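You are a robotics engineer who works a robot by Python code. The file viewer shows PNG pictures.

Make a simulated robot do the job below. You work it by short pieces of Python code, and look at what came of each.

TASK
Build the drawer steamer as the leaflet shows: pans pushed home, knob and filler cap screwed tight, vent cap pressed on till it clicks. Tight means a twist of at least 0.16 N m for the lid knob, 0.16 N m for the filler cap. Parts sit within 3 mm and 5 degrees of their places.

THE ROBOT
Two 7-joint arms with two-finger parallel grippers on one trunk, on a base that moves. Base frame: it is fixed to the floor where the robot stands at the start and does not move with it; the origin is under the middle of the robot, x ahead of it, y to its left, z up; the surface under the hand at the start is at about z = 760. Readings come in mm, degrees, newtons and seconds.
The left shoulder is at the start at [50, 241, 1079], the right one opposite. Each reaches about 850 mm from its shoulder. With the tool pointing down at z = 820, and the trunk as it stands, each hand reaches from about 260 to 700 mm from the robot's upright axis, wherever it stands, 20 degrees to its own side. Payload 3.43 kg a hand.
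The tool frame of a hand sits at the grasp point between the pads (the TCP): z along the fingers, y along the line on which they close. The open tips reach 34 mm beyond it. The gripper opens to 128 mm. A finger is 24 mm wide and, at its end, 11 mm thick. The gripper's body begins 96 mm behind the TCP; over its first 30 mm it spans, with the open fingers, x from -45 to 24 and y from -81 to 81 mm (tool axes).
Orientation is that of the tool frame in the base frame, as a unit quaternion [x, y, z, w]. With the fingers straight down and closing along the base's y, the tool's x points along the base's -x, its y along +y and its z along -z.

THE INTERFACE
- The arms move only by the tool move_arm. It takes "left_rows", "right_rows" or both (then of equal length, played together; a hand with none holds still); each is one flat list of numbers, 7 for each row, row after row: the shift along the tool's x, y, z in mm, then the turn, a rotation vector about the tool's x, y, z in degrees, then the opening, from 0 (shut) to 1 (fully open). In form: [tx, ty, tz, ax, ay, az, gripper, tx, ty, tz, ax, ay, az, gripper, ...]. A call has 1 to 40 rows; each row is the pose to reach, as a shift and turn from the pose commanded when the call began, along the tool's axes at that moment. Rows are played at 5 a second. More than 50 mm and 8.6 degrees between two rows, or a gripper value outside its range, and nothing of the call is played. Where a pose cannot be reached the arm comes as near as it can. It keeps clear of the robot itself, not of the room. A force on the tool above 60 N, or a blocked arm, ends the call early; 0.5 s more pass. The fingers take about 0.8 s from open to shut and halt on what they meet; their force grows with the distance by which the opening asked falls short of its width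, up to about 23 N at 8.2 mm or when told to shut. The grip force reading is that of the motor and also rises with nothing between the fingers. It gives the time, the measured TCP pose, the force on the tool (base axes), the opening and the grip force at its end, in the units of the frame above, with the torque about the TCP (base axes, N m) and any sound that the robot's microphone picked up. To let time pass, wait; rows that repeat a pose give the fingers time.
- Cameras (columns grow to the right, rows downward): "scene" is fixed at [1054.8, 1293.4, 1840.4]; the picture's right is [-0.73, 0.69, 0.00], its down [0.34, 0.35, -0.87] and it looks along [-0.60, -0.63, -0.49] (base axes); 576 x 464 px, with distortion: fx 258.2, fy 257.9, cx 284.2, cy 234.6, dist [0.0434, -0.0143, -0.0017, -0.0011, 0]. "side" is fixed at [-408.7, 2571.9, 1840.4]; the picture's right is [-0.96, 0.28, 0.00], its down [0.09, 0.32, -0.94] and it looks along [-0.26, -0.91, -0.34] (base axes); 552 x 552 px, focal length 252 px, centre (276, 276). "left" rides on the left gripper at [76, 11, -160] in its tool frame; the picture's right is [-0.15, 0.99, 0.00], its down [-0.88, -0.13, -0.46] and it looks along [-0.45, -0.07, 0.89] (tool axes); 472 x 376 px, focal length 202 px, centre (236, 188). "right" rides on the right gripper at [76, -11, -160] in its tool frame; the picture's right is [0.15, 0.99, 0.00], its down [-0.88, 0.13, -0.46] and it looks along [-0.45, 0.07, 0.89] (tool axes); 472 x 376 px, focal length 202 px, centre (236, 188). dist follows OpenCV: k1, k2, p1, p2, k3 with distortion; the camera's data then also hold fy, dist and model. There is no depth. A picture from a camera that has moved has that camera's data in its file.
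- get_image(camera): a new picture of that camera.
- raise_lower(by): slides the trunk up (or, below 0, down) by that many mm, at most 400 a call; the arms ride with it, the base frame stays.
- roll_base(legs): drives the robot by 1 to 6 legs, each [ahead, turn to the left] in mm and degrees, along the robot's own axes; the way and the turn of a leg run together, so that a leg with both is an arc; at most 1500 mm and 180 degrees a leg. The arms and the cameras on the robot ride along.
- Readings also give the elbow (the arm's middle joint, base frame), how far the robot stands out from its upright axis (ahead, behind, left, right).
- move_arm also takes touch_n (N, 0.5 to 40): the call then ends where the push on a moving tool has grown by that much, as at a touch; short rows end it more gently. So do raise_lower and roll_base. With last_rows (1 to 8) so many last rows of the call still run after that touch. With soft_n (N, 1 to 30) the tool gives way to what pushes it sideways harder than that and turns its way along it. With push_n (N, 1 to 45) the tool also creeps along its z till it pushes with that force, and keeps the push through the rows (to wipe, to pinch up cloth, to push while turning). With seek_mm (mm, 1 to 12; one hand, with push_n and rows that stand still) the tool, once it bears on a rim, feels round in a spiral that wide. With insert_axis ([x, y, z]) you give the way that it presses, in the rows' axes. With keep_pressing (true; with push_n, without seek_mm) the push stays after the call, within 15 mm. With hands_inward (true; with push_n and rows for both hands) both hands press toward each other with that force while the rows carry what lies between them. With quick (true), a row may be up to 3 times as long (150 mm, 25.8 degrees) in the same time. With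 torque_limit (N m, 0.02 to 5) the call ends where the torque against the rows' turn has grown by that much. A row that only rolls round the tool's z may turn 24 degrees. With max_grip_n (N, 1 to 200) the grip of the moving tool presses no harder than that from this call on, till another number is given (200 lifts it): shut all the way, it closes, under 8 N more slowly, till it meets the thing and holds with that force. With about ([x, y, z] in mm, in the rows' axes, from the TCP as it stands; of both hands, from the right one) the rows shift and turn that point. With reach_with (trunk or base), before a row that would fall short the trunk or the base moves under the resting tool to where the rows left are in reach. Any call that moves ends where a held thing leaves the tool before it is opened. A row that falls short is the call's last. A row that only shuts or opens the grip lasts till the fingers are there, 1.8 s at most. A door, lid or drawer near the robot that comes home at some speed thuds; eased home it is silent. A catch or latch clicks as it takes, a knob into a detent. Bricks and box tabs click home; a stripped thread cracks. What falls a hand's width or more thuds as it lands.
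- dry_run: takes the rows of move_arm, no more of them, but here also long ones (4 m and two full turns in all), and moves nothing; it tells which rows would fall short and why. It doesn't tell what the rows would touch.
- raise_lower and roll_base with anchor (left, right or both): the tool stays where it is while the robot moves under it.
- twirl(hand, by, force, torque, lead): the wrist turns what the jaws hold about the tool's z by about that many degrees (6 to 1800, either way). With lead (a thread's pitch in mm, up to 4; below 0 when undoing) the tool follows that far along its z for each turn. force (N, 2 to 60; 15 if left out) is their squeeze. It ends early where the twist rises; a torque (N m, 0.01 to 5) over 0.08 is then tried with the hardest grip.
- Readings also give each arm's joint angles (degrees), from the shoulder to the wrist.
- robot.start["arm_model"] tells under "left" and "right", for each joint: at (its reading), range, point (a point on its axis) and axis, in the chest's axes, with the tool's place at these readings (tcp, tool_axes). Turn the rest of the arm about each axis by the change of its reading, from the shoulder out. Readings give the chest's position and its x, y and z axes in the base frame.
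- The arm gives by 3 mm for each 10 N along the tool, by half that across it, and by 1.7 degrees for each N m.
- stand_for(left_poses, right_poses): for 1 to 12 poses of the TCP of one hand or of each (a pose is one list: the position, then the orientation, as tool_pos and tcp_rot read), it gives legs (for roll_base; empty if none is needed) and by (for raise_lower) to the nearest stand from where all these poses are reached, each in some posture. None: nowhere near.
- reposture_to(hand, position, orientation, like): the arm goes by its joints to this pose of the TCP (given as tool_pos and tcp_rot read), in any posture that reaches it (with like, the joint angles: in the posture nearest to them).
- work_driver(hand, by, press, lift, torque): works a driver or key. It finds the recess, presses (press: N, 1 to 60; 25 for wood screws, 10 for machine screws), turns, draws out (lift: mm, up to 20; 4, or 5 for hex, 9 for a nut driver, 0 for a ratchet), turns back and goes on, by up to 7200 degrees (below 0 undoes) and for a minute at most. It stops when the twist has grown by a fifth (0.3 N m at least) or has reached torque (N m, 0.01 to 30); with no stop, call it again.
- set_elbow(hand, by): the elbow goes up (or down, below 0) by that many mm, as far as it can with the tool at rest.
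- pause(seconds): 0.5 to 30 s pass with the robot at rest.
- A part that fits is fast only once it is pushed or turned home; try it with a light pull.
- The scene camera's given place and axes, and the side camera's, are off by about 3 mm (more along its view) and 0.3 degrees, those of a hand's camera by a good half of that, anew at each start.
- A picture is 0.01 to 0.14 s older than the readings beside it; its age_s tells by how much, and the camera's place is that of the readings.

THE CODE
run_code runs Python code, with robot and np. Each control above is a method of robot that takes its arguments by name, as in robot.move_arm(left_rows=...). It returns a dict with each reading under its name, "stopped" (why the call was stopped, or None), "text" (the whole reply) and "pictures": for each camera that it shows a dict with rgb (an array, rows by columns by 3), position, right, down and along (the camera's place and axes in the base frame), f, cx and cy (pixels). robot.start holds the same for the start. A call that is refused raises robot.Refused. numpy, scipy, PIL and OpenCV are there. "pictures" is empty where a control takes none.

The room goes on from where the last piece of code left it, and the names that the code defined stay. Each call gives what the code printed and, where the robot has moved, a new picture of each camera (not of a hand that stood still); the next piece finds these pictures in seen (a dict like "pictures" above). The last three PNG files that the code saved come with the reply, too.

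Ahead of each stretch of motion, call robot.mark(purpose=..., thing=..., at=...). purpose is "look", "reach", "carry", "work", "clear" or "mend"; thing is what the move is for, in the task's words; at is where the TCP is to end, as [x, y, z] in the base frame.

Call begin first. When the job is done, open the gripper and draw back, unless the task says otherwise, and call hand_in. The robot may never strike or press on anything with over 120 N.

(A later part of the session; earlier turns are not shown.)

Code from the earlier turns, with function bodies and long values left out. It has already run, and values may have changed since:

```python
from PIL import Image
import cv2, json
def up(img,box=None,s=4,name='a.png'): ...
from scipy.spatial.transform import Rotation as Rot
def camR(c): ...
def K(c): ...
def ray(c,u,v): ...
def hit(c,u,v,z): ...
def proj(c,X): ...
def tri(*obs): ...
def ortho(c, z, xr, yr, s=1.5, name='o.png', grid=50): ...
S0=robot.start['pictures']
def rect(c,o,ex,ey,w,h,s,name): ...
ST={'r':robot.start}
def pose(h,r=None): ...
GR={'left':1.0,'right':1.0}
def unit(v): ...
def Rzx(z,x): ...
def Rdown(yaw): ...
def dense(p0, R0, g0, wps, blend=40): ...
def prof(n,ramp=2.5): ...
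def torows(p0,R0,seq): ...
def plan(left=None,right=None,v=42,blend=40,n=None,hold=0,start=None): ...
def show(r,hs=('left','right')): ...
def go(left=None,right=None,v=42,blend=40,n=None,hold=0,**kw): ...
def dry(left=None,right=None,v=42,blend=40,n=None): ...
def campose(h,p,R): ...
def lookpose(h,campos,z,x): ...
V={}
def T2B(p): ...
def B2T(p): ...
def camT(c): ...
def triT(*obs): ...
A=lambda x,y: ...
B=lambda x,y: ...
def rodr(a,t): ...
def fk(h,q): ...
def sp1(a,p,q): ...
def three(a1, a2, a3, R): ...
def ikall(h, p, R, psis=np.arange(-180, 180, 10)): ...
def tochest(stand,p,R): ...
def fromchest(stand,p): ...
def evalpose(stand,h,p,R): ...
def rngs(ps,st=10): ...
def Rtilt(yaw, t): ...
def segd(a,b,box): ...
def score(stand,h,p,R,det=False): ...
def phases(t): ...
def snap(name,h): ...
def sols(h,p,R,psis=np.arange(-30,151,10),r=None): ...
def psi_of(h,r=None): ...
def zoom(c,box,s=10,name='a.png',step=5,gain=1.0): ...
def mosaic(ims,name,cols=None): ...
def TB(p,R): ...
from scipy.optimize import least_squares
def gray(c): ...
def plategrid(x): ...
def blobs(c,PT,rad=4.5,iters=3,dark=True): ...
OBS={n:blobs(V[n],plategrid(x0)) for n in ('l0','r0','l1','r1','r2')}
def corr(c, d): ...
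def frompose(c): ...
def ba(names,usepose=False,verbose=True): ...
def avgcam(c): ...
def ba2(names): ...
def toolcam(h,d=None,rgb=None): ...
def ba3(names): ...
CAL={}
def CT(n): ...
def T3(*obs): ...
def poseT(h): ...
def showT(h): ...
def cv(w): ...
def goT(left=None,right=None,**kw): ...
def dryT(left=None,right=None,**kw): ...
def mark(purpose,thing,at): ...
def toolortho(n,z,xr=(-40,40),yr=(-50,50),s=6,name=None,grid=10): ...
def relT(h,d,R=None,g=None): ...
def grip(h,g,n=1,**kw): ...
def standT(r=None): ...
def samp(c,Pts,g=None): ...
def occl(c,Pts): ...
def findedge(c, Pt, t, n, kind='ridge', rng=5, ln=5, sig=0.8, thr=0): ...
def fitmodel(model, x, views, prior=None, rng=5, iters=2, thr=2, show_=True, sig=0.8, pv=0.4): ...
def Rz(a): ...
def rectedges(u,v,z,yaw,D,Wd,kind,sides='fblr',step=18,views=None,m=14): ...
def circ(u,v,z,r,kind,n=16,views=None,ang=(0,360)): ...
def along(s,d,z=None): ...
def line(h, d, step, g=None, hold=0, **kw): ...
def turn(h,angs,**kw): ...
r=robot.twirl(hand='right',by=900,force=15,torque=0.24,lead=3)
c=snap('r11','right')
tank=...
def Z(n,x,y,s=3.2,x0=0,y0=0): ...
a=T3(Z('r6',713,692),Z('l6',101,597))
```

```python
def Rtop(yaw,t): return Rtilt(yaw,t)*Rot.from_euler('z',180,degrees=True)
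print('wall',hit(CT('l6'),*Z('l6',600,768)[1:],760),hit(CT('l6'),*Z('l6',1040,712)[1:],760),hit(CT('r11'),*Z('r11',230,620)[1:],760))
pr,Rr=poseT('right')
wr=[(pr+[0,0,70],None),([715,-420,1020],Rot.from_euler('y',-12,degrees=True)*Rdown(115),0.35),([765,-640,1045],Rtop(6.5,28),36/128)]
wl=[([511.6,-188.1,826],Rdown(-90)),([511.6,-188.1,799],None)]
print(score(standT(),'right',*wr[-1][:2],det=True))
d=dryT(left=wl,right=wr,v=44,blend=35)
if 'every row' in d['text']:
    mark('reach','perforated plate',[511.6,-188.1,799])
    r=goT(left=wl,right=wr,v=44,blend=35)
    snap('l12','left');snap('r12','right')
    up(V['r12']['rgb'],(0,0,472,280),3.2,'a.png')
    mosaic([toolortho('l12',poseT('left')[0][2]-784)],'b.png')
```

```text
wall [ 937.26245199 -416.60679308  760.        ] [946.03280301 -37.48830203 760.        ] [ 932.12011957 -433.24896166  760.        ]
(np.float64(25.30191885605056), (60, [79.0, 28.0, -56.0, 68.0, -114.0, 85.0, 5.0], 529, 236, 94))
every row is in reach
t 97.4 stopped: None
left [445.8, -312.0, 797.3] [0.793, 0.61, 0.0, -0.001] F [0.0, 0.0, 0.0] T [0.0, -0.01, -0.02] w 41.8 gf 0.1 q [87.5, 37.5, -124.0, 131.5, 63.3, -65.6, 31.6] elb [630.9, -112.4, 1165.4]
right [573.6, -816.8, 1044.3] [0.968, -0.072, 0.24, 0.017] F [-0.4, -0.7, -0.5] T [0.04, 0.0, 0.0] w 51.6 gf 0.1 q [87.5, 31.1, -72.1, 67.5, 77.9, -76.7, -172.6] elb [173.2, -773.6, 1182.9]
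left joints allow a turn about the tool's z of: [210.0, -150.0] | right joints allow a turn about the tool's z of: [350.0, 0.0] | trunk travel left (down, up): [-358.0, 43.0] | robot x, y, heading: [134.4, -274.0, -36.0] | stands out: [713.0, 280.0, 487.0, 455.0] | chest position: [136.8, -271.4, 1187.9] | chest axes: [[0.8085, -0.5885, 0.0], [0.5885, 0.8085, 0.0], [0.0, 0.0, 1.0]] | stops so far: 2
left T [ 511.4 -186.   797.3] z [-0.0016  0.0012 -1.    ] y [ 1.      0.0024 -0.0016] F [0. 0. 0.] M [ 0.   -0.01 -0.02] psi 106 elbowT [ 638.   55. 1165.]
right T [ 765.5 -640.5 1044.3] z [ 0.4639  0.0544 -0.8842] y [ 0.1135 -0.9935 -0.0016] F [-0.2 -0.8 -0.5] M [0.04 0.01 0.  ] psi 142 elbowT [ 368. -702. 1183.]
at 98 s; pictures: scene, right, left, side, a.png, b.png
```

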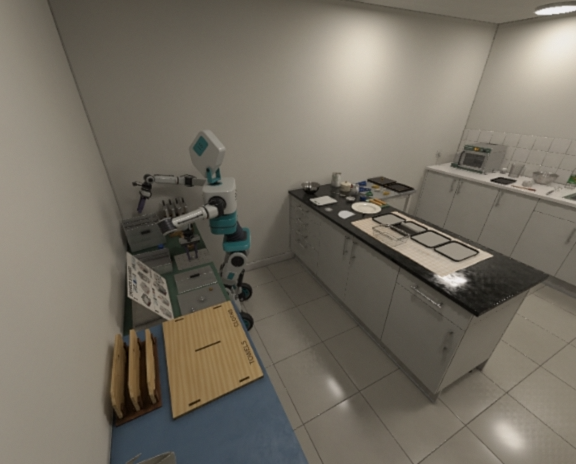

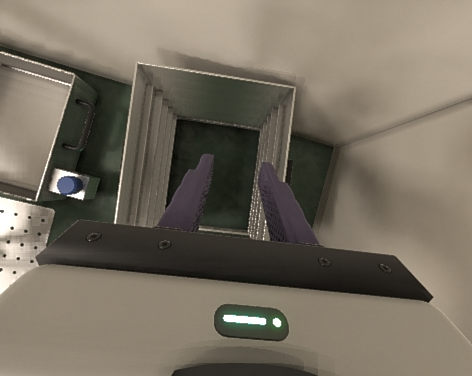

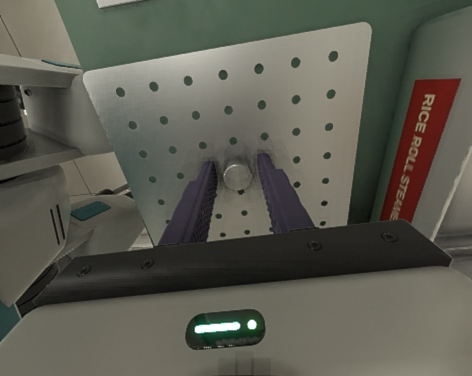

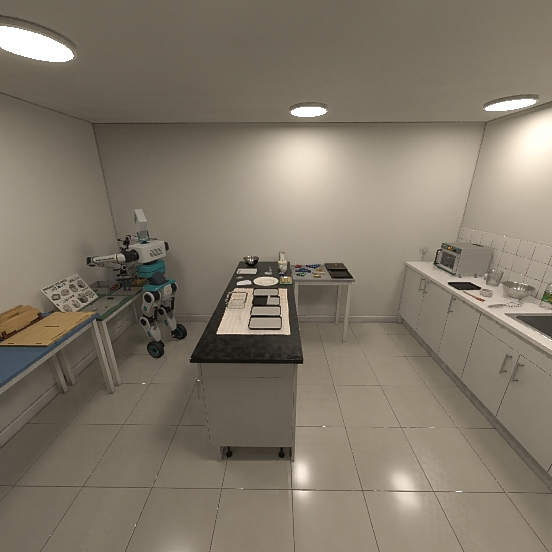

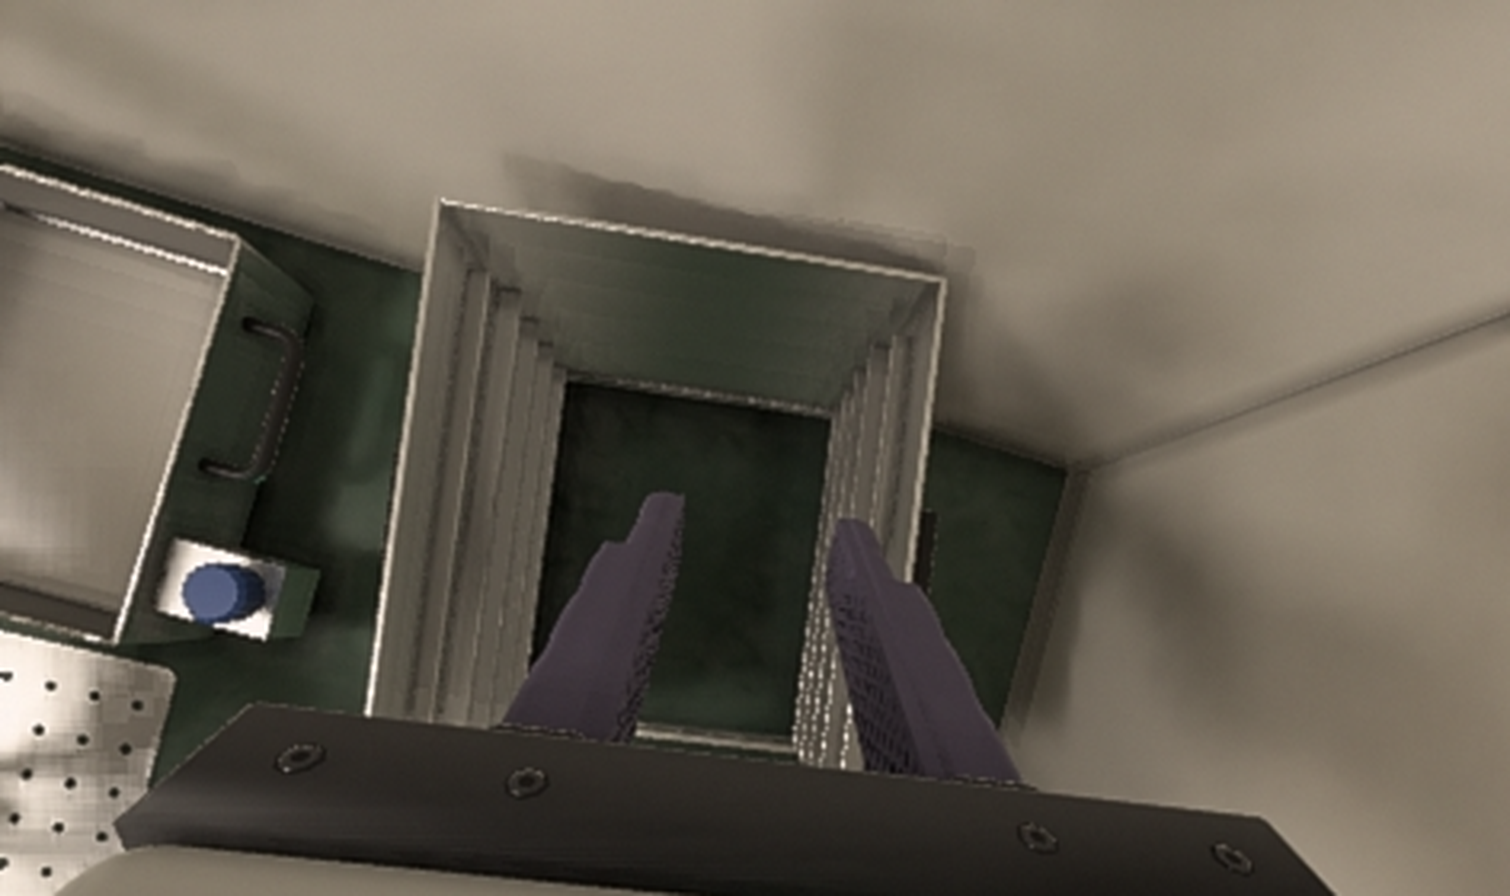

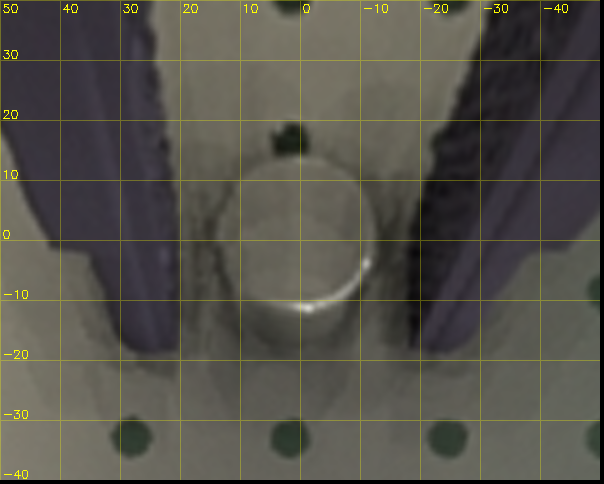

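```python
r=grip('left',0.0)
snap('l13','left')
def toolplate(n,init=None):
    # pose of the plate in the tool frame from its holes
    c=V[n]; tc=toolcam(c['h'],None,c['rgb'])
    G=np.array([[i*30,j*28,0] for i in range(-3,4) for j in range(-3,4)],float)
    o=blobsG(tc,lambda x:Rot.from_rotvec(x[3:]).apply(G)+x[:3],init)
    f=lambda x:(proj(tc,(Rot.from_rotvec(x[3:]).apply(G)+x[:3])[list(o)])-np.array(list(o.values()))).ravel()
    s=least_squares(f,init,loss='soft_l1',f_scale=0.2); print('holes',len(o),'rms',f(s.x).std().round(2)); return s.x
def blobsG(tc,Gf,x):
    g=gray(tc).astype(np.float32); out={}; PT=Gf(x); Rm=Rot.from_rotvec(x[3:]).as_matrix()
    a=np.arange(-8,8.01,0.25); X,Y=np.meshgrid(a,a); rr=np.hypot(X,Y)
    for k,Pt in enumerate(PT):
        if k==24: continue
        Pc=Pt.copy(); ok=True
        for it in range(3):
            Q=Pc+X[...,None]*Rm[:,0]+Y[...,None]*Rm[:,1]
            if it==0 and occl(dict(tc,h='left'),Q[rr<7]).mean()>0.02: ok=False;break
            q=proj(tc,Q).astype(np.float32); pa=cv2.remap(g,q[...,0],q[...,1],cv2.INTER_LINEAR)
            ring=pa[(rr>6.5)&(rr<8)]; bg=np.median(ring); w=np.clip(np.abs(bg-pa)-0.1*bg,0,None)*(rr<6.5)
            if w.sum()<=0: ok=False;break
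            w=np.minimum(w,0.5*w.max())
            Pc+=(w*X).sum()/w.sum()*Rm[:,0]+(w*Y).sum()/w.sum()*Rm[:,1]
        if ok and ring.std()<0.07*bg and w.max()>0.04*bg and np.linalg.norm(Pc-Pt)<5: out[k]=proj(tc,Pc)
    return out
p,R=poseT('left')
init=np.r_[R.inv().apply(np.array([511.6,-188.1,760.8])-p),(R.inv()*Rot.from_euler('z',-0.1,degrees=True)).as_rotvec()]
PIN=toolplate('l13',init); print(PIN[:3].round(2),init[:3].round(2),np.degrees((Rot.from_rotvec(init[3:]).inv()*Rot.from_rotvec(PIN[3:])).as_rotvec()).round(2))
print('corner',hit(CT('r12'),*Z('r12',1066,468)[1:],760),hit(CT('r12'),*Z('r12',1000,720)[1:],760),hit(CT('r12'),*Z('r12',1085,470)[1:],760))
cab=fitmodel(lambda x:rectedges(*x,'ridge'),[783.8,-602.1,951,6.5,243,213.3],['l6','r6','r12'],prior=np.array([5,5,5,2,2,2]),rng=4)
t2=fitmodel(lambda x:rectedges(*x,'ridge'),tank,['r12','r10','r9','l6','r6'],prior=np.array([5,5,1,2,2,1]),rng=4)
```

```text
t 98.5 stopped: None
left [446.0, -312.1, 797.3] [0.793, 0.61, 0.0, -0.001] F [-0.1, -0.1, 0.3] T [-0.02, -0.02, 0.0] w 25.0 gf 23.3 q [87.5, 37.5, -124.0, 131.5, 63.2, -65.6, 31.6] elb [630.9, -112.4, 1165.4]
left joints allow a turn about the tool's z of: [210.0, -150.0] | trunk travel left (down, up): [-358.0, 43.0] | robot x, y, heading: [134.4, -274.0, -36.0] | stands out: [710.0, 280.0, 487.0, 455.0] | chest position: [136.8, -271.4, 1187.9] | chest axes: [[0.8085, -0.5885, 0.0], [0.5885, 0.8085, 0.0], [0.0, 0.0, 1.0]] | stops so far: 2
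left T [ 511.6 -186.   797.3] z [-0.0016  0.0012 -1.    ] y [ 1.      0.0024 -0.0016] F [-0.1 -0.1  0.3] M [-0.01 -0.02  0.  ] psi 106 elbowT [ 638.   55. 1165.]
holes 32 rms 0.09
[-0.94  0.06 36.64] [-2.11  0.07 36.5 ] [0.07 0.14 0.04]
corner [ 919.6984328  -858.30916674  760.        ] [ 727.37429565 -853.51984886  760.        ] [ 921.95185317 -872.76376913  760.        ]
fit [ 783.64 -601.31  951.6     6.83  242.5   212.46] sd [0.39 0.39 0.47 0.12 0.61 0.48] n {'l6': 6, 'r6': 4, 'r12': 26} mad 0.13
fit [ 780.32 -203.65  831.31   -2.05  241.82  213.18] sd [0.44 0.32 0.43 0.07 0.48 0.33] n {'r12': 20, 'r10': 20, 'r9': 11, 'l6': 28, 'r6': 21} mad 0.19
at 99 s; pictures: scene, left, side
```

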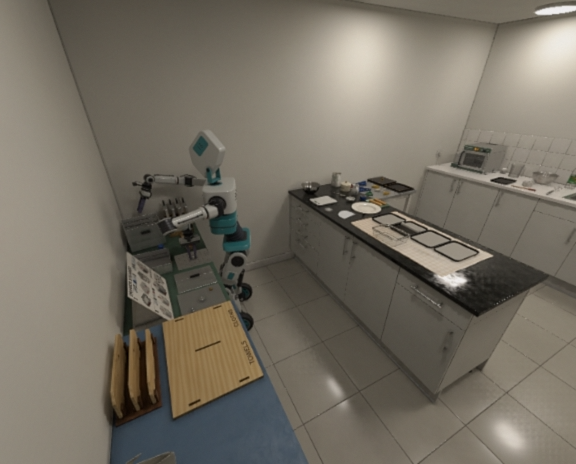

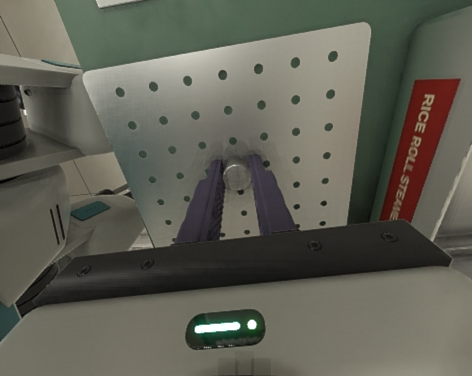

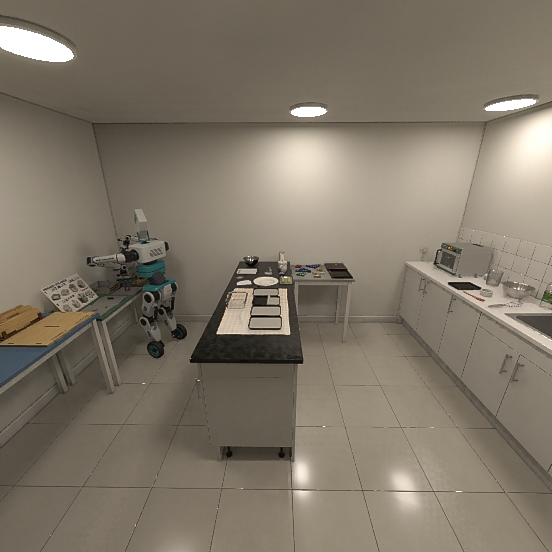

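```python
p,R=poseT('left'); Rg=Rot.from_euler('z',-1.95,degrees=True)*R
wl=[(p+[8,0,98],None),([780.3,-202.6,897],Rg),([780.3,-202.6,879],None)]
d=dryT(left=wl,v=34,blend=22)
if 'every row' in d['text']:
    mark('carry','perforated plate',[780.3,-202.6,835])
    r=goT(left=wl,v=34,blend=22,hold=2)
    snap('l14','left');snap('r14','right')
    PIN=toolplate('l14',PIN); p,R=poseT('left'); Pp=p+R.apply(PIN[:3]); Rp=R*Rot.from_rotvec(PIN[3:]); print(PIN[:3].round(2),Pp.round(1),Rp.as_euler('xyz',degrees=True).round(2))
    up(V['l14']['rgb'],(0,0,472,280),3.2,'a.png')
    ortho(CT('l14'),831.3,(640,920),(-320,-70),3.5,'b.png',20)
```

```text
every row is in reach
t 101.8 stopped: None
left [700.2, -399.4, 880.4] [0.803, 0.596, 0.0, 0.002] F [-0.7, -0.6, -3.7] T [-0.04, 0.0, 0.02] w 25.0 gf 22.1 q [96.3, 36.8, -112.6, 82.7, 97.5, -71.9, -27.1] elb [629.3, -122.3, 1207.2]
left joints allow a turn about the tool's z of: [140.0, -200.0] | trunk travel left (down, up): [-358.0, 43.0] | robot x, y, heading: [134.4, -274.0, -36.0] | stands out: [709.0, 280.0, 484.0, 455.0] | chest position: [137.4, -271.1, 1184.9] | chest axes: [[0.8085, -0.5885, -0.0003], [0.5885, 0.8085, -0.0001], [0.0003, -0.0001, 1.0]] | stops so far: 2
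left T [ 779.7 -204.6  880.4] z [ 0.0031 -0.0025 -1.    ] y [ 0.9995 -0.032   0.0032] F [-0.5 -0.8 -3.7] M [-0.04 -0.01  0.02] psi 108 elbowT [ 640.   45. 1207.]
holes 28 rms 0.09
[-0.94  0.05 36.7 ] [ 779.8 -205.6  843.7] [-0.19 -0.24 -2.02]
at 102 s; pictures: scene, left, side, a.png, b.png
```

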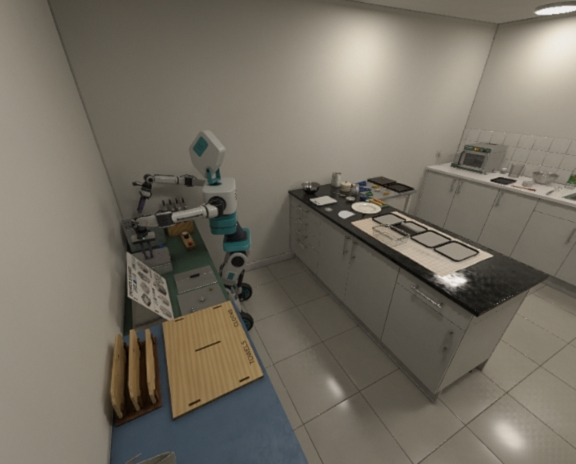

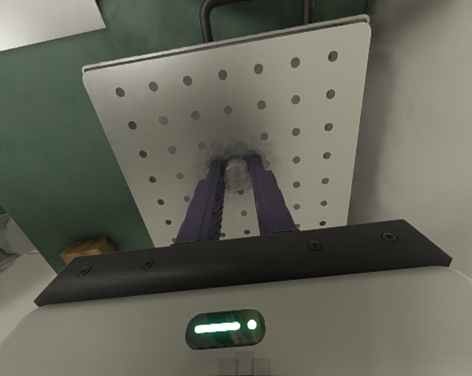

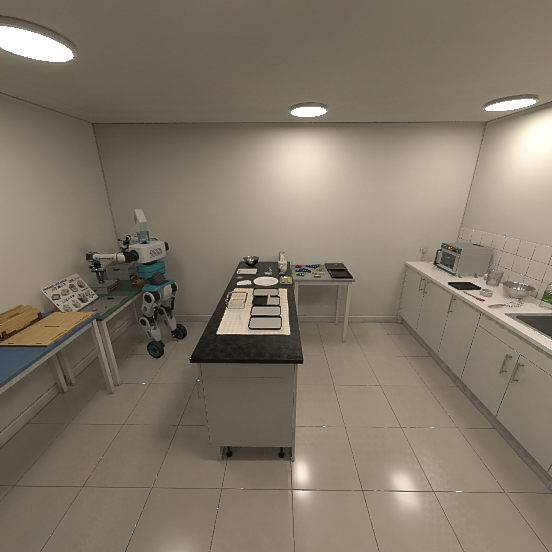

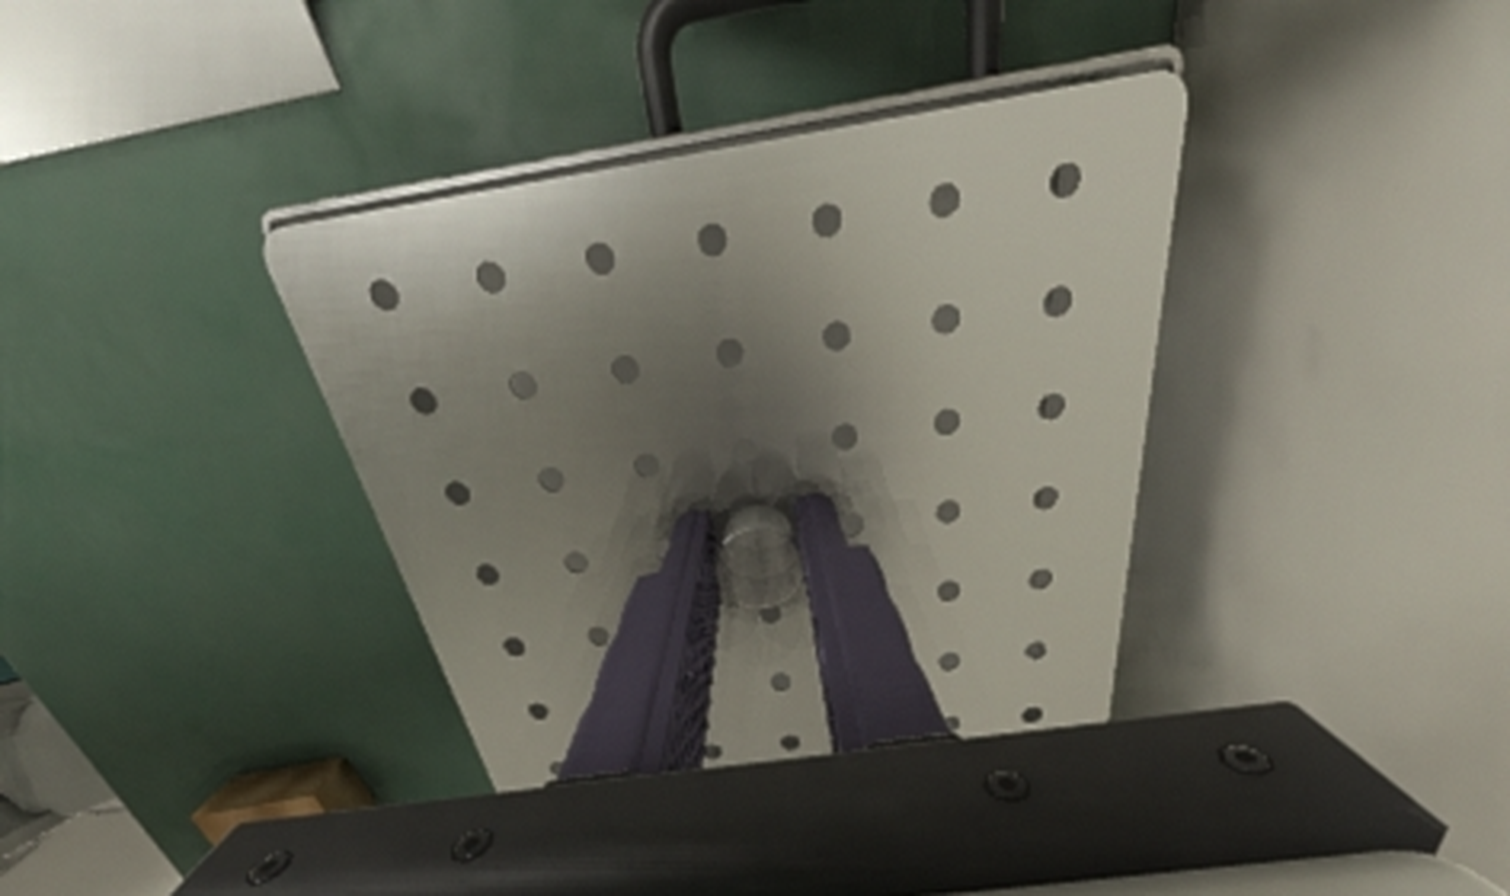

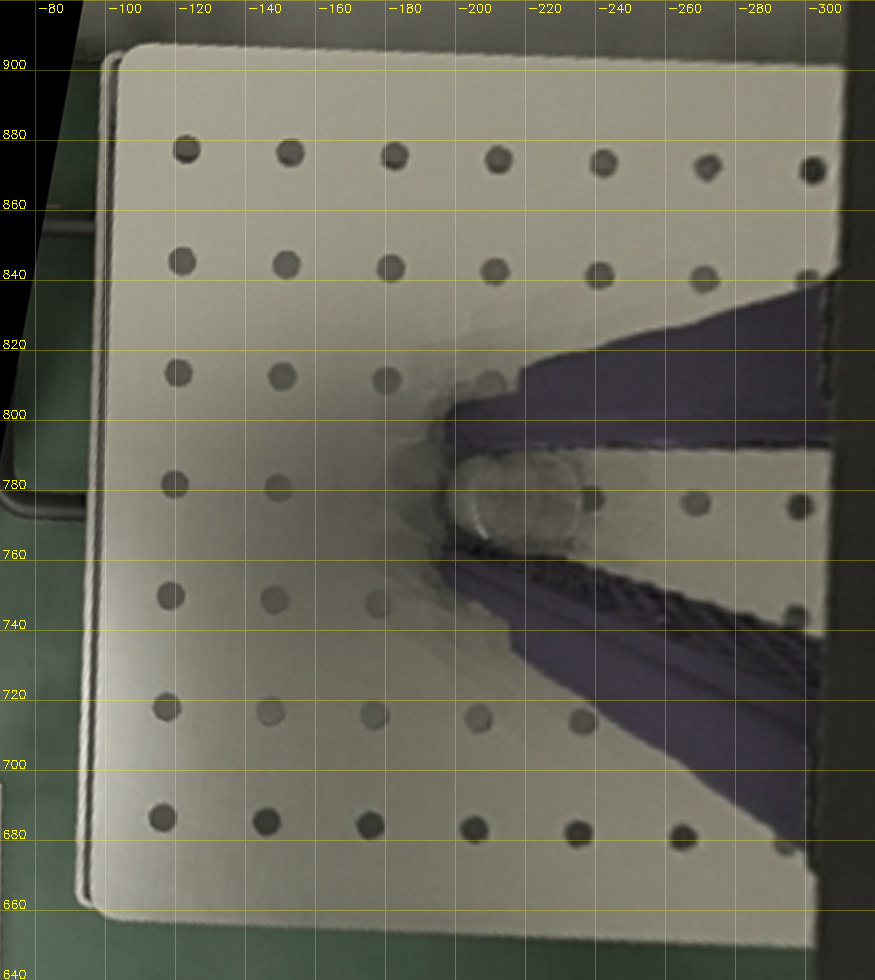

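```python
def PC(n):
    # camera from the tool reading only, table frame
    c=V[n]; return camT(corr(frompose(c),CAL[c['h']]))
tl=fitmodel(lambda x:rectedges(779.5,x[0],831.3,x[1],242.5,213.2,'ridge','l'),[-203.5,-2],{'l14':PC('l14')},rng=2,pv=0.01)
mosaic([ortho(PC('l14'),831.3,(885,915),(-120,-85),14,None,5),ortho(PC('l14'),831.3,(650,680),(-115,-80),14,None,5),ortho(CT('r14'),Pp[2],(640,920),(-330,-190),2.5,None,10)],'a.png',3)
pr_=fitmodel(lambda x:rectedges(x[0],x[1],Pp[2],x[2],236.7,206.7,'down','fbr'),[780,-205,-2],['r14'],rng=3,pv=0.01)
tr_=fitmodel(lambda x:rectedges(x[0],x[1],831.3,x[2],242.3,213.2,'ridge','fbr'),[780,-203.5,-2],['r12'],rng=3,pv=0.01)
```

```text
fit [-204.08   -1.81] sd [0.12 0.11] n {'l14': 12} mad 0.02
fit [ 780.74 -205.08   -1.79] sd [0.22 0.18 0.17] n {'r14': 20} mad 0.15
fit [ 780.64 -203.87   -1.98] sd [0.25 0.16 0.14] n {'r12': 20} mad 0.17
at 102 s; pictures: a.png
```

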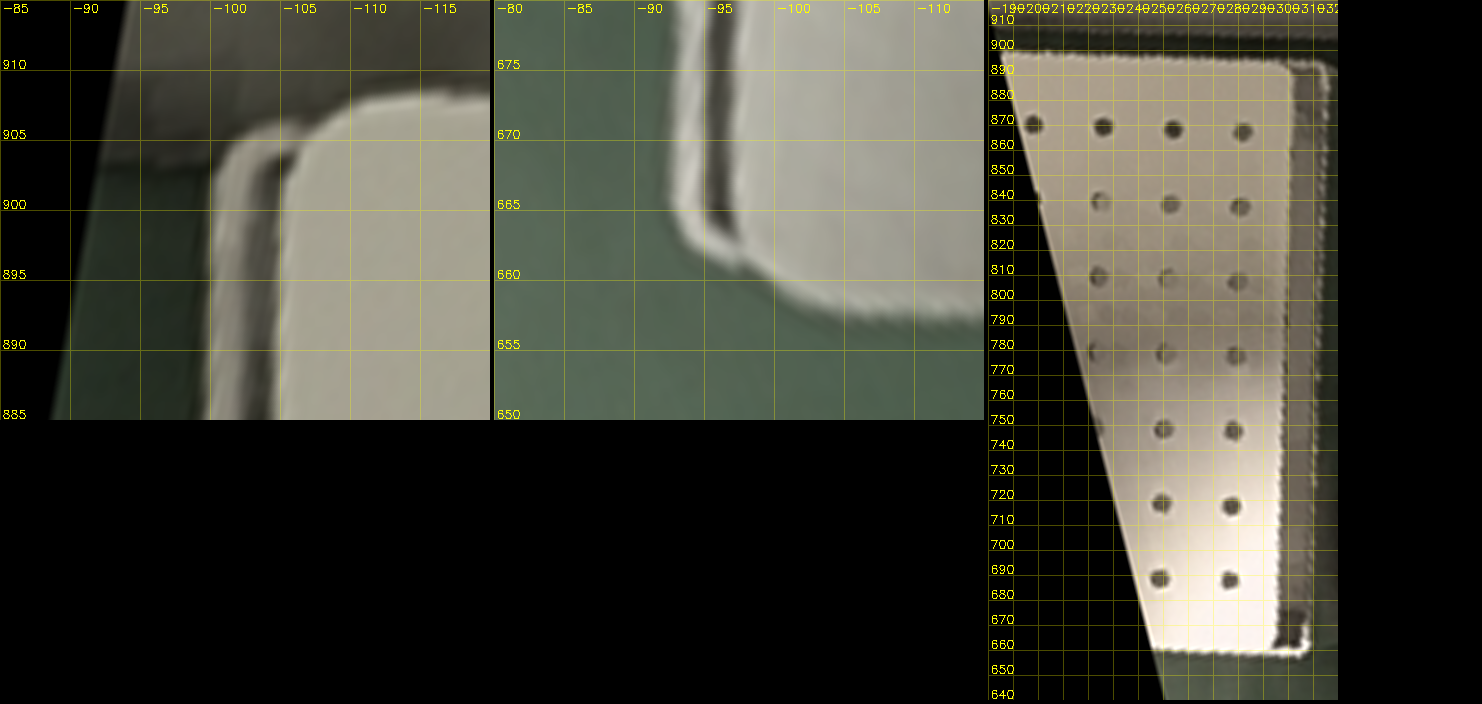

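```python
def pathrel(h,pts,g=None,rots=None,**kw):
    p,R=poseT(h); g=GR[h] if g is None else g; rows=[]
    for k,d in enumerate(pts):
        rv=[0,0,0] if rots is None else list(R.inv().apply(np.array(rots[k],float)))
        rows+=[float(x) for x in list(R.inv().apply(np.array(d,float)))+rv]+[g]
    r=robot.move_arm(**{h+'_rows':rows},**kw); ST['r']=r; GR[h]=g; show(r,[h]); showT(h); return r
pts=[[0,0.8,-2],[0,1.4,-5]]+[[0,1.4,-z] for z in (8,11,14,17,21,25,29,33,37,40,43,46,49,52,55,58,61,64,67,70)]
r=pathrel('left',pts,touch_n=3.5)
snap('l15','left');snap('r15','right')
PIN2=toolplate('l15',PIN); p,R=poseT('left'); Pp=p+R.apply(PIN2[:3]); Rp=R*Rot.from_rotvec(PIN2[3:]); print(PIN2[:3].round(2),Pp.round(1),Rp.as_euler('xyz',degrees=True).round(2))
up(V['l15']['rgb'],(0,0,472,280),3.2,'a.png')
```

```text
t 104.8 stopped: stopped in row 12 (left hand): the force on the tool changed by as much as was asked; the commanded pose now lies on the row's line, as far along as the tool got
left [702.0, -398.2, 845.4] [0.803, 0.596, -0.001, 0.002] F [0.5, -0.9, -3.4] T [0.0, 0.02, 0.03] w 25.0 gf 23.2 q [92.2, 36.1, -112.7, 80.6, 95.4, -68.9, -27.5] elb [632.0, -125.5, 1186.0]
left joints allow a turn about the tool's z of: [140.0, -200.0] | trunk travel left (down, up): [-357.0, 44.0] | robot x, y, heading: [134.4, -274.0, -36.0] | stands out: [709.0, 280.0, 481.0, 455.0] | chest position: [137.5, -271.0, 1184.9] | chest axes: [[0.8085, -0.5884, -0.0004], [0.5884, 0.8085, -0.0002], [0.0004, -0.0001, 1.0]] | stops so far: 2 | stopped in row 12 (left hand): the force on the tool changed by as much as was asked; the commanded pose now lies on the row's line, as far along as the tool got
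left T [ 781.1 -202.9  845.4] z [ 0.0019 -0.0041 -1.    ] y [ 0.9995 -0.032   0.002 ] F [ 0.7 -0.7 -3.4] M [-0.01  0.02  0.03] psi 108 elbowT [ 643.   42. 1186.]
holes 30 rms 0.07
[-0.97  0.07 36.81] [ 781.3 -204.1  808.6] [-0.45 -0.08 -1.95]
at 105 s; pictures: scene, left, side, a.png
```

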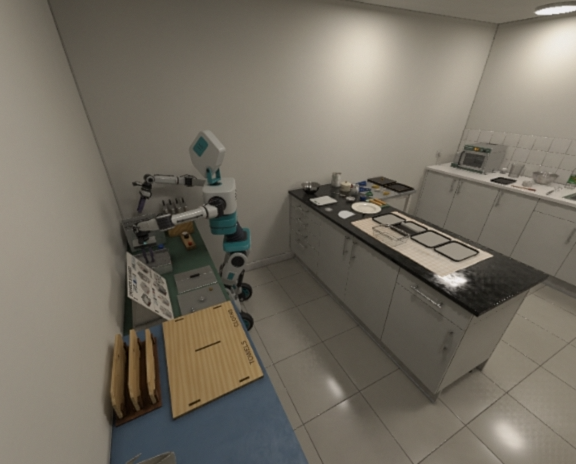

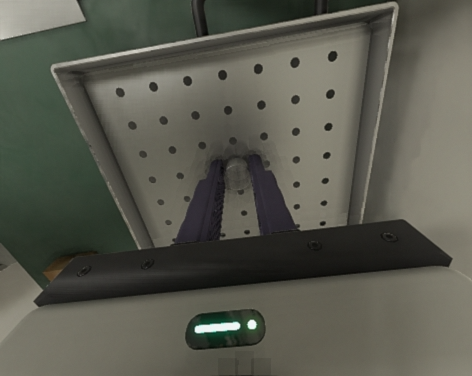

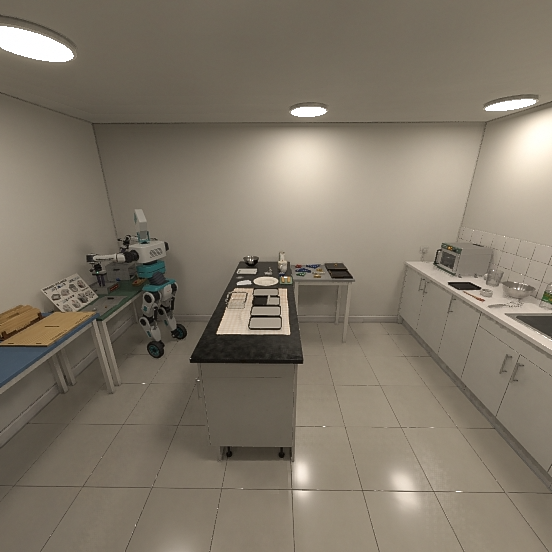

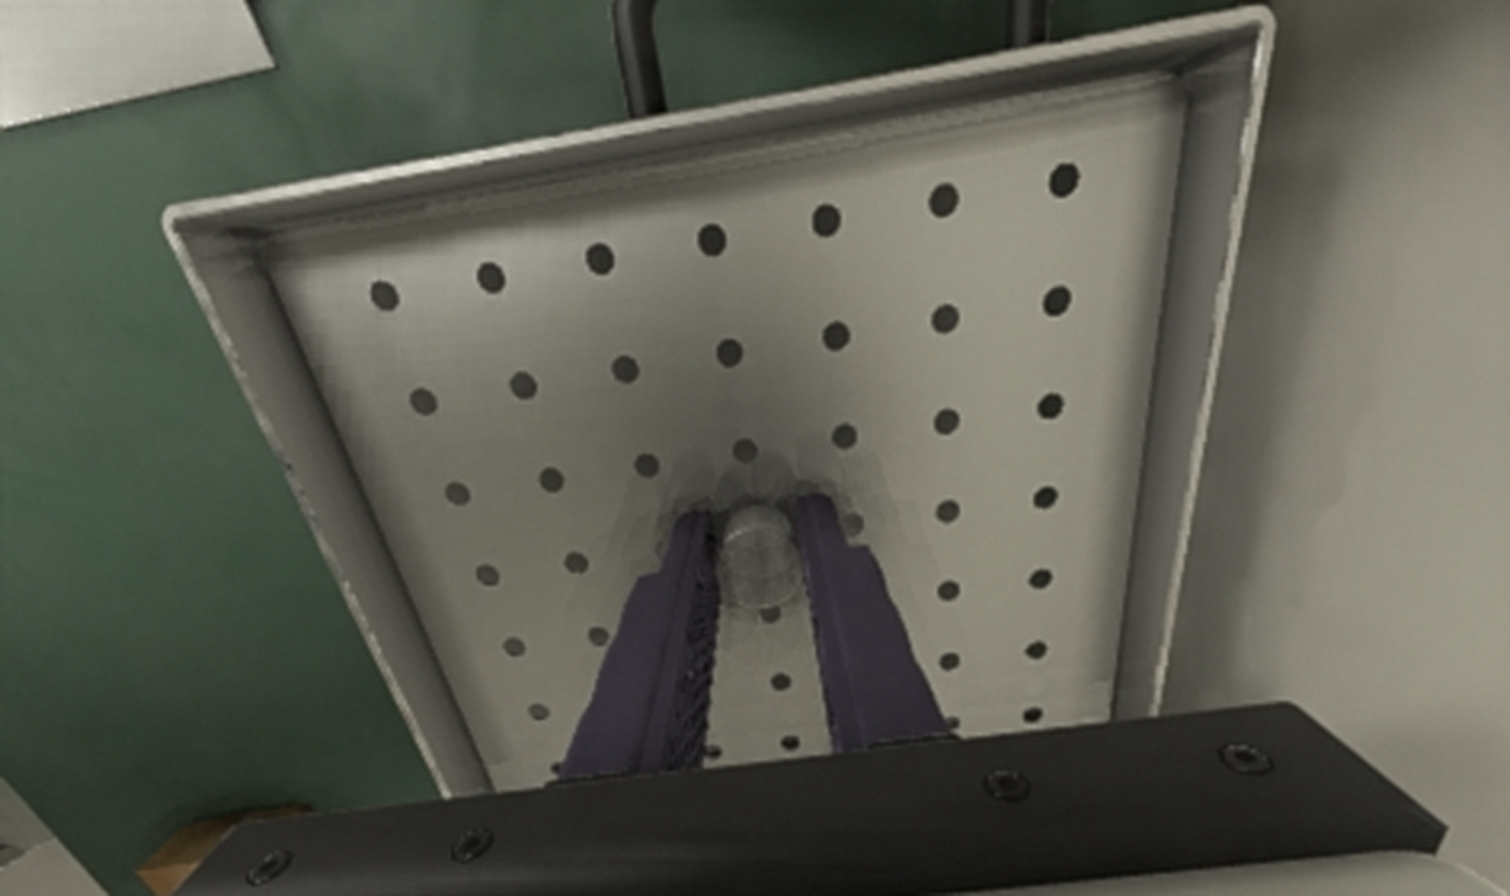

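```python
r=pathrel('left',[[0,0,-0.8],[0,0,-1.6],[0,0,-2.2],[0,0,-2.2],[0,0,-2.2],[0,0,-2.2]])
snap('l16','left')
PIN2=toolplate('l16',PIN); p,R=poseT('left'); Pp=p+R.apply(PIN2[:3]); Rp=R*Rot.from_rotvec(PIN2[3:]); print(PIN2[:3].round(2),Pp.round(1),Rp.as_euler('xyz',degrees=True).round(2))
t3=fitmodel(lambda x:rectedges(*x,242.3,213.2,'ridge','fbl'),[780,-203.8,831.3,-2],{'l16':PC('l16')},rng=3,pv=0.01)
```

```text
t 106.0 stopped: None
left [702.2, -397.6, 845.0] [0.803, 0.596, 0.0, 0.002] F [-0.1, -0.1, -1.7] T [-0.03, -0.07, -0.03] w 25.0 gf 22.8 q [92.0, 36.1, -112.8, 80.8, 95.1, -68.7, -27.3] elb [630.8, -123.5, 1187.8]
left joints allow a turn about the tool's z of: [140.0, -200.0] | trunk travel left (down, up): [-357.0, 44.0] | robot x, y, heading: [134.4, -274.0, -36.0] | stands out: [709.0, 280.0, 481.0, 455.0] | chest position: [137.2, -271.0, 1184.9] | chest axes: [[0.8085, -0.5884, -0.0002], [0.5884, 0.8085, 0.0], [0.0001, -0.0001, 1.0]] | stops so far: 2
left T [ 781.2 -202.3  845. ] z [ 0.0031 -0.0025 -1.    ] y [ 0.9995 -0.032   0.0032] F [-0.1 -0.1 -1.7] M [-0.01 -0.08 -0.03] psi 108 elbowT [ 641.   44. 1188.]
holes 30 rms 0.07
[-0.97  0.08 36.82] [ 781.3 -203.4  808.2] [-0.35 -0.15 -1.95]
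fit [ 781.13 -203.51  831.61   -2.01] sd [0.13 0.13 0.18 0.1 ] n {'l16': 27} mad 0.02
at 106 s; pictures: scene, side
```

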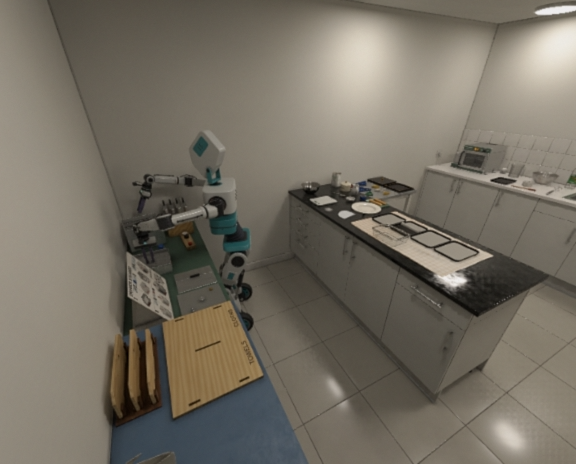

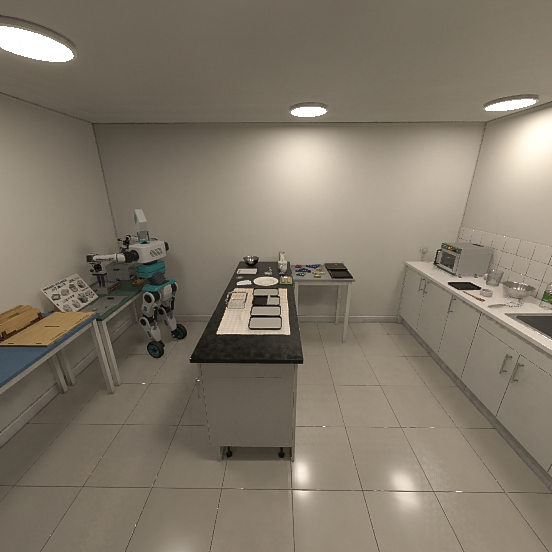

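```python
TANK=np.array([780.5,-203.6,831.4,-2.0])
def solsT(h,p,R,psis=np.arange(0,151,10),st=None):
    pc,Rc=tochest(st if st is not None else standT(),p,R); return ikall(h,pc,Rc,psis)
def cabgrip(C,side,t,depth=25,back=18):
    u,v,z,yaw=C; s=1 if side=='left' else -1; R=Rtop(yaw,t); zt=R.as_matrix()[:,2]
    tipd=depth-12*np.sin(np.radians(t)); L=tipd/np.cos(np.radians(t))
    cen=np.array([u,v,z])+Rz(yaw)@[back,s*106.4,-tipd/2]
    return cen+zt*(L/2-34),R
C0=[783.7,-601.3,951.6,6.8]; C1=[780.5,-203.6,831.4+184+15,-2]
for h,ts in (('right',(25,35)),('left',(40,50))):
  for t in ts:
    for C in (C0,[783.7,-601.3,1040,6.8],C1):
        p,R=cabgrip(C,h,t); print(h,t,p.round(),evalpose(standT(),h,p,R))
        for s in solsT(h,p,R,np.arange(20,151,20)):
            if s[0][5]<0 and s[0][1]<90: print('      ',s[3],s[0].round(),fromchest(standT(),s[1]).round())
# ledges seen on the inside of the left wall
c=CT('r12'); Rc=Rz(6.8); O=np.array([783.7,-601.3,0])
ims=[rect(c,O+Rc@[-60,y,0]+[0,0,960],Rc[:,0],np.array([0,0,-1.]),190,210,3.5,None) for y in (105,97)]
ims.append(rect(CT('l6'),O+Rc@[-130,-97,0]+[0,0,960],Rc[:,0],np.array([0,0,-1.]),190,210,3.5,None)); mosaic(ims,'a.png')
```

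```text
right 25 [ 805. -706.  962.] D=597 W=[646.0, -278.0, -9.0] psi=[(-140, 140)] elbow v -655..-595
       20 [ 74.   9. -18.  32.  31. -82. 155.] [ 429. -616. 1119.]
       40 [ 77.  14. -38.  32.  50. -78. 159.] [ 421. -634. 1130.]
       60 [ 81.  17. -58.  32.  68. -73. 162.] [ 415. -647. 1148.]
       80 [ 86.  19. -79.  32.  87. -68. 164.] [ 412. -654. 1169.]
       100 [  92.   19. -101.   32.  107.  -62.  163.] [ 412. -655. 1192.]
       120 [  97.   17. -121.   32.  127.  -57.  160.] [ 415. -648. 1213.]
       140 [ 102.   14. -142.   32.  149.  -54.  155.] [ 422. -634. 1231.]
right 25 [ 805. -706. 1051.] D=602 W=[646.0, -278.0, 80.0] psi=[(-140, 140)] elbow v -643..-598
       20 [ 85.   8. -19.  27.  32. -88. 155.] [ 437. -615. 1177.]
       40 [ 87.  12. -39.  27.  51. -85. 159.] [ 429. -628. 1186.]
       60 [ 91.  15. -59.  27.  70. -81. 161.] [ 423. -638. 1200.]
       80 [ 95.  17. -80.  27.  90. -76. 162.] [ 418. -643. 1216.]
       100 [ 100.   17. -101.   27.  109.  -71.  161.] [ 416. -642. 1235.]
       120 [ 105.   15. -122.   27.  130.  -67.  159.] [ 417. -635. 1251.]
       140 [ 108.   12. -142.   27.  151.  -64.  155.] [ 420. -624. 1265.]
right 25 [ 785. -310. 1041.] D=551 W=[479.0, 98.0, 70.0] psi=[(30, 160)] elbow v -511..-444
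       40 [  74.  -19.  -46.   58.   31.  -99. -145.] [ 467. -463. 1121.]
       60 [  83.  -13.  -62.   58.   49.  -93. -137.] [ 471. -493. 1156.]
       80 [  92.  -10.  -77.   58.   66.  -85. -132.] [ 471. -509. 1198.]
       100 [ 101.   -9.  -93.   58.   83.  -75. -129.] [ 465. -511. 1243.]
       120 [ 111.  -11. -109.   58.  101.  -65. -130.] [ 455. -498. 1286.]
       140 [ 120.  -16. -125.   58.  120.  -56. -133.] [ 442. -471. 1321.]
right 35 [ 801. -706.  961.] D=564 W=[611.0, -296.0, -30.0] psi=[(-140, 140)] elbow v -702..-595
       20 [ 62.  14. -15.  53.  35. -80. 158.] [ 396. -631. 1060.]
       40 [ 66.  21. -35.  53.  52. -73. 164.] [ 382. -663. 1080.]
       60 [ 73.  28. -56.  53.  68. -66. 169.] [ 371. -687. 1111.]
       80 [ 82.  31. -78.  53.  85. -57. 171.] [ 367. -701. 1149.]
       100 [  92.   31. -101.   53.  103.  -48.  171.] [ 369. -702. 1190.]
       120 [ 101.   28. -124.   53.  125.  -40.  165.] [ 377. -690. 1228.]
       140 [ 108.   22. -145.   53.  151.  -34.  154.] [ 390. -668. 1259.]
right 35 [ 801. -706. 1050.] D=566 W=[611.0, -296.0, 58.0] psi=[(-140, 140)] elbow v -700..-603
       20 [ 72.  14. -16.  51.  36. -88. 160.] [ 412. -638. 1108.]
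       40 [ 76.  21. -36.  51.  54. -81. 166.] [ 395. -668. 1127.]
       60 [ 82.  27. -57.  51.  71. -74. 170.] [ 380. -689. 1158.]
       100 [ 101.   30. -102.   51.  107.  -56.  171.] [ 367. -698. 1234.]
       120 [ 110.   27. -125.   51.  128.  -48.  166.] [ 370. -684. 1271.]
       140 [ 117.   21. -145.   51.  153.  -43.  156.] [ 379. -660. 1302.]
right 35 [ 782. -310. 1040.] D=512 W=[442.0, 85.0, 49.0] psi=[(30, 160)] elbow v -542..-459
       40 [  67.  -15.  -50.   73.   24.  -97. -141.] [ 456. -483. 1083.]
       60 [  77.   -8.  -64.   73.   40.  -90. -130.] [ 464. -519. 1127.]
       80 [  89.   -4.  -79.   73.   56.  -81. -122.] [ 465. -540. 1181.]
       100 [ 100.   -4.  -94.   73.   70.  -71. -117.] [ 460. -541. 1238.]
       120 [ 112.   -6. -109.   73.   85.  -59. -114.] [ 449. -524. 1293.]
       140 [ 122.  -11. -124.   73.  102.  -47. -115.] [ 433. -491. 1337.]
left 40 [ 774. -495.  960.] D=573 W=[496.0, -117.0, -44.0] psi=[(40, 140)] elbow v -234..-217
       40 [  66.  -21.  -53.   48.    2.  -96. -105.] [ 538. -231. 1082.]
       60 [ 74. -17. -69.  48.  21. -95. -97.] [ 560. -221. 1110.]
       80 [ 82. -15. -85.  48.  39. -90. -90.] [ 572. -217. 1144.]
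       100 [  90.  -15. -101.   48.   57.  -84.  -84.] [ 573. -220. 1181.]
       120 [  98.  -18. -117.   48.   75.  -77.  -81.] [ 564. -228. 1215.]
       140 [ 105.  -23. -133.   48.   93.  -69.  -80.] [ 544. -242. 1243.]
left 40 [ 774. -495. 1049.] D=573 W=[496.0, -117.0, 45.0] psi=[(40, 140)] elbow v -241..-217
       40 [  75.  -23.  -47.   48.    3. -103. -110.] [ 544. -242. 1127.]
       60 [  82.  -18.  -63.   48.   23. -101. -102.] [ 564. -228. 1155.]
       80 [ 90. -16. -79.  48.  42. -97. -95.] [ 573. -220. 1189.]
       100 [ 98. -15. -95.  48.  61. -90. -90.] [ 572. -217. 1226.]
       120 [ 106.  -17. -111.   48.   79.  -83.  -87.] [ 560. -221. 1260.]
       140 [ 114.  -21. -127.   48.   97.  -74.  -86.] [ 538. -231. 1288.]
left 40 [ 788.  -97. 1039.] D=310 W=[356.0, 281.0, 35.0] psi=[(-30, -30), (50, 140)] elbow v 133..197
       60 [  48.   55.  -32.  126.   43. -104. -120.] [ 564.  160. 1073.]
       80 [  75.   67.  -66.  126.   53.  -91. -107.] [ 562.  193. 1158.]
       100 [ 121.   67. -118.  126.   60.  -76.  -97.] [ 552.  195. 1249.]
left 50 [ 772. -495.  958.] D=565 W=[469.0, -131.0, -76.0] psi=[(40, 130)] elbow v -240..-217
       40 [  61.  -21.  -57.   52.   -9.  -96. -102.] [ 528. -228. 1058.]
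       60 [ 69. -17. -72.  52.   9. -96. -93.] [ 553. -220. 1089.]
       80 [ 78. -16. -87.  52.  28. -93. -84.] [ 568. -218. 1126.]
       100 [  87.  -16. -103.   52.   46.  -87.  -77.] [ 570. -223. 1166.]
       120 [  96.  -19. -119.   52.   63.  -80.  -72.] [ 560. -233. 1204.]
left 50 [ 772. -495. 1046.] D=560 W=[469.0, -131.0, 13.0] psi=[(40, 140)] elbow v -238..-216
       40 [  69.  -22.  -51.   55.   -8. -103. -108.] [ 538. -239. 1098.]
       60 [  78.  -18.  -66.   55.   12. -103.  -99.] [ 562. -226. 1130.]
       80 [ 87. -15. -81.  55.  31. -99. -90.] [ 574. -218. 1170.]
       100 [ 96. -15. -97.  55.  50. -93. -83.] [ 574. -217. 1213.]
       120 [ 105.  -17. -112.   55.   68.  -85.  -78.] [ 560. -223. 1253.]
       140 [ 113.  -22. -127.   55.   85.  -76.  -76.] [ 536. -235. 1285.]
left 50 [ 786.  -97. 1036.] D=278 W=[327.0, 271.0, 3.0] psi=[(-20, -10), (10, 140)] elbow v -13..204
       20 [  25.   21.   -3.  133.    4. -111. -155.] [508.  31. 931.]
       40 [  28.   39.  -13.  133.   18. -107. -136.] [528. 110. 978.]
       60 [  38.   56.  -29.  133.   29. -100. -118.] [ 543.  169. 1051.]
       80 [  65.   69.  -62.  133.   38.  -90. -103.] [ 551.  201. 1139.]
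       100 [ 116.   69. -118.  133.   43.  -77.  -89.] [ 550.  201. 1234.]
at 106 s; pictures: none, as the robot has not moved
```

```python
print('rack top far',T3(Z('r6',545,533),Z('r2',271,628),Z('l6',32,503),('r0',68,166)))
print('rack top near',T3(Z('r6',539,62),('r0',75.5,56.5),Z('r2',12,32)))
print('rack bottom far',T3(Z('r6',594,477),Z('r2',386,503),Z('l6',192,452)))
c=CT('r6')
for z in (1000,1015,1030):
    print(z,[hit(c,*Z('r6',*q)[1:],z)[:2].round().tolist() for q in ((345,150),(355,240),(371,373),(384,437),(394,545),(401,598),(411,679))])
sT=camT(S0['scene'])
for q in ((636,185),(712,174),(792,162),(868,151)):
    d=ray(sT,110+q[0]/12-.46,185+q[1]/12-.46); print((sT['position']+d*(-705-sT['position'][1])/d[1]).round())
for q in ((675,293),(757,292),(838,276)):
    d=ray(sT,110+q[0]/12-.46,185+q[1]/12-.46); print((sT['position']+d*(-600-sT['position'][1])/d[1]).round())
zoom(V['r6'],(0,0,200,230),6,'b.png');
Image.open('a.png').save('c.png')
```

```text
rack top far (array([ 611.8, -613.3,  859. ]), [[-3.2, -4.9], [-2.5, -7.8], [1.0, -4.4], [-1.1, 13.9]])
rack top near (array([ 410. , -609.4,  854.2]), [[-4.8, -5.7], [2.7, 11.6], [-3.8, -15.6]])
rack bottom far (array([ 616.5, -602.9,  766.1]), [[-0.2, 0.5], [0.4, -0.2], [-0.3, -0.3]])
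1000 [[466.0, -609.0], [485.0, -610.0], [518.0, -611.0], [536.0, -610.0], [570.0, -612.0], [589.0, -613.0], [621.0, -614.0]]
1015 [[467.0, -601.0], [485.0, -602.0], [515.0, -603.0], [531.0, -602.0], [563.0, -604.0], [580.0, -604.0], [610.0, -605.0]]
1030 [[468.0, -592.0], [484.0, -593.0], [512.0, -594.0], [527.0, -594.0], [556.0, -596.0], [572.0, -596.0], [599.0, -597.0]]
[ 603. -705. 1051.]
[ 555. -705. 1050.]
[ 504. -705. 1050.]
[ 454. -705. 1049.]
[ 600. -600. 1011.]
[ 551. -600. 1002.]
[ 499. -600. 1003.]
at 106 s; pictures: b.png
```

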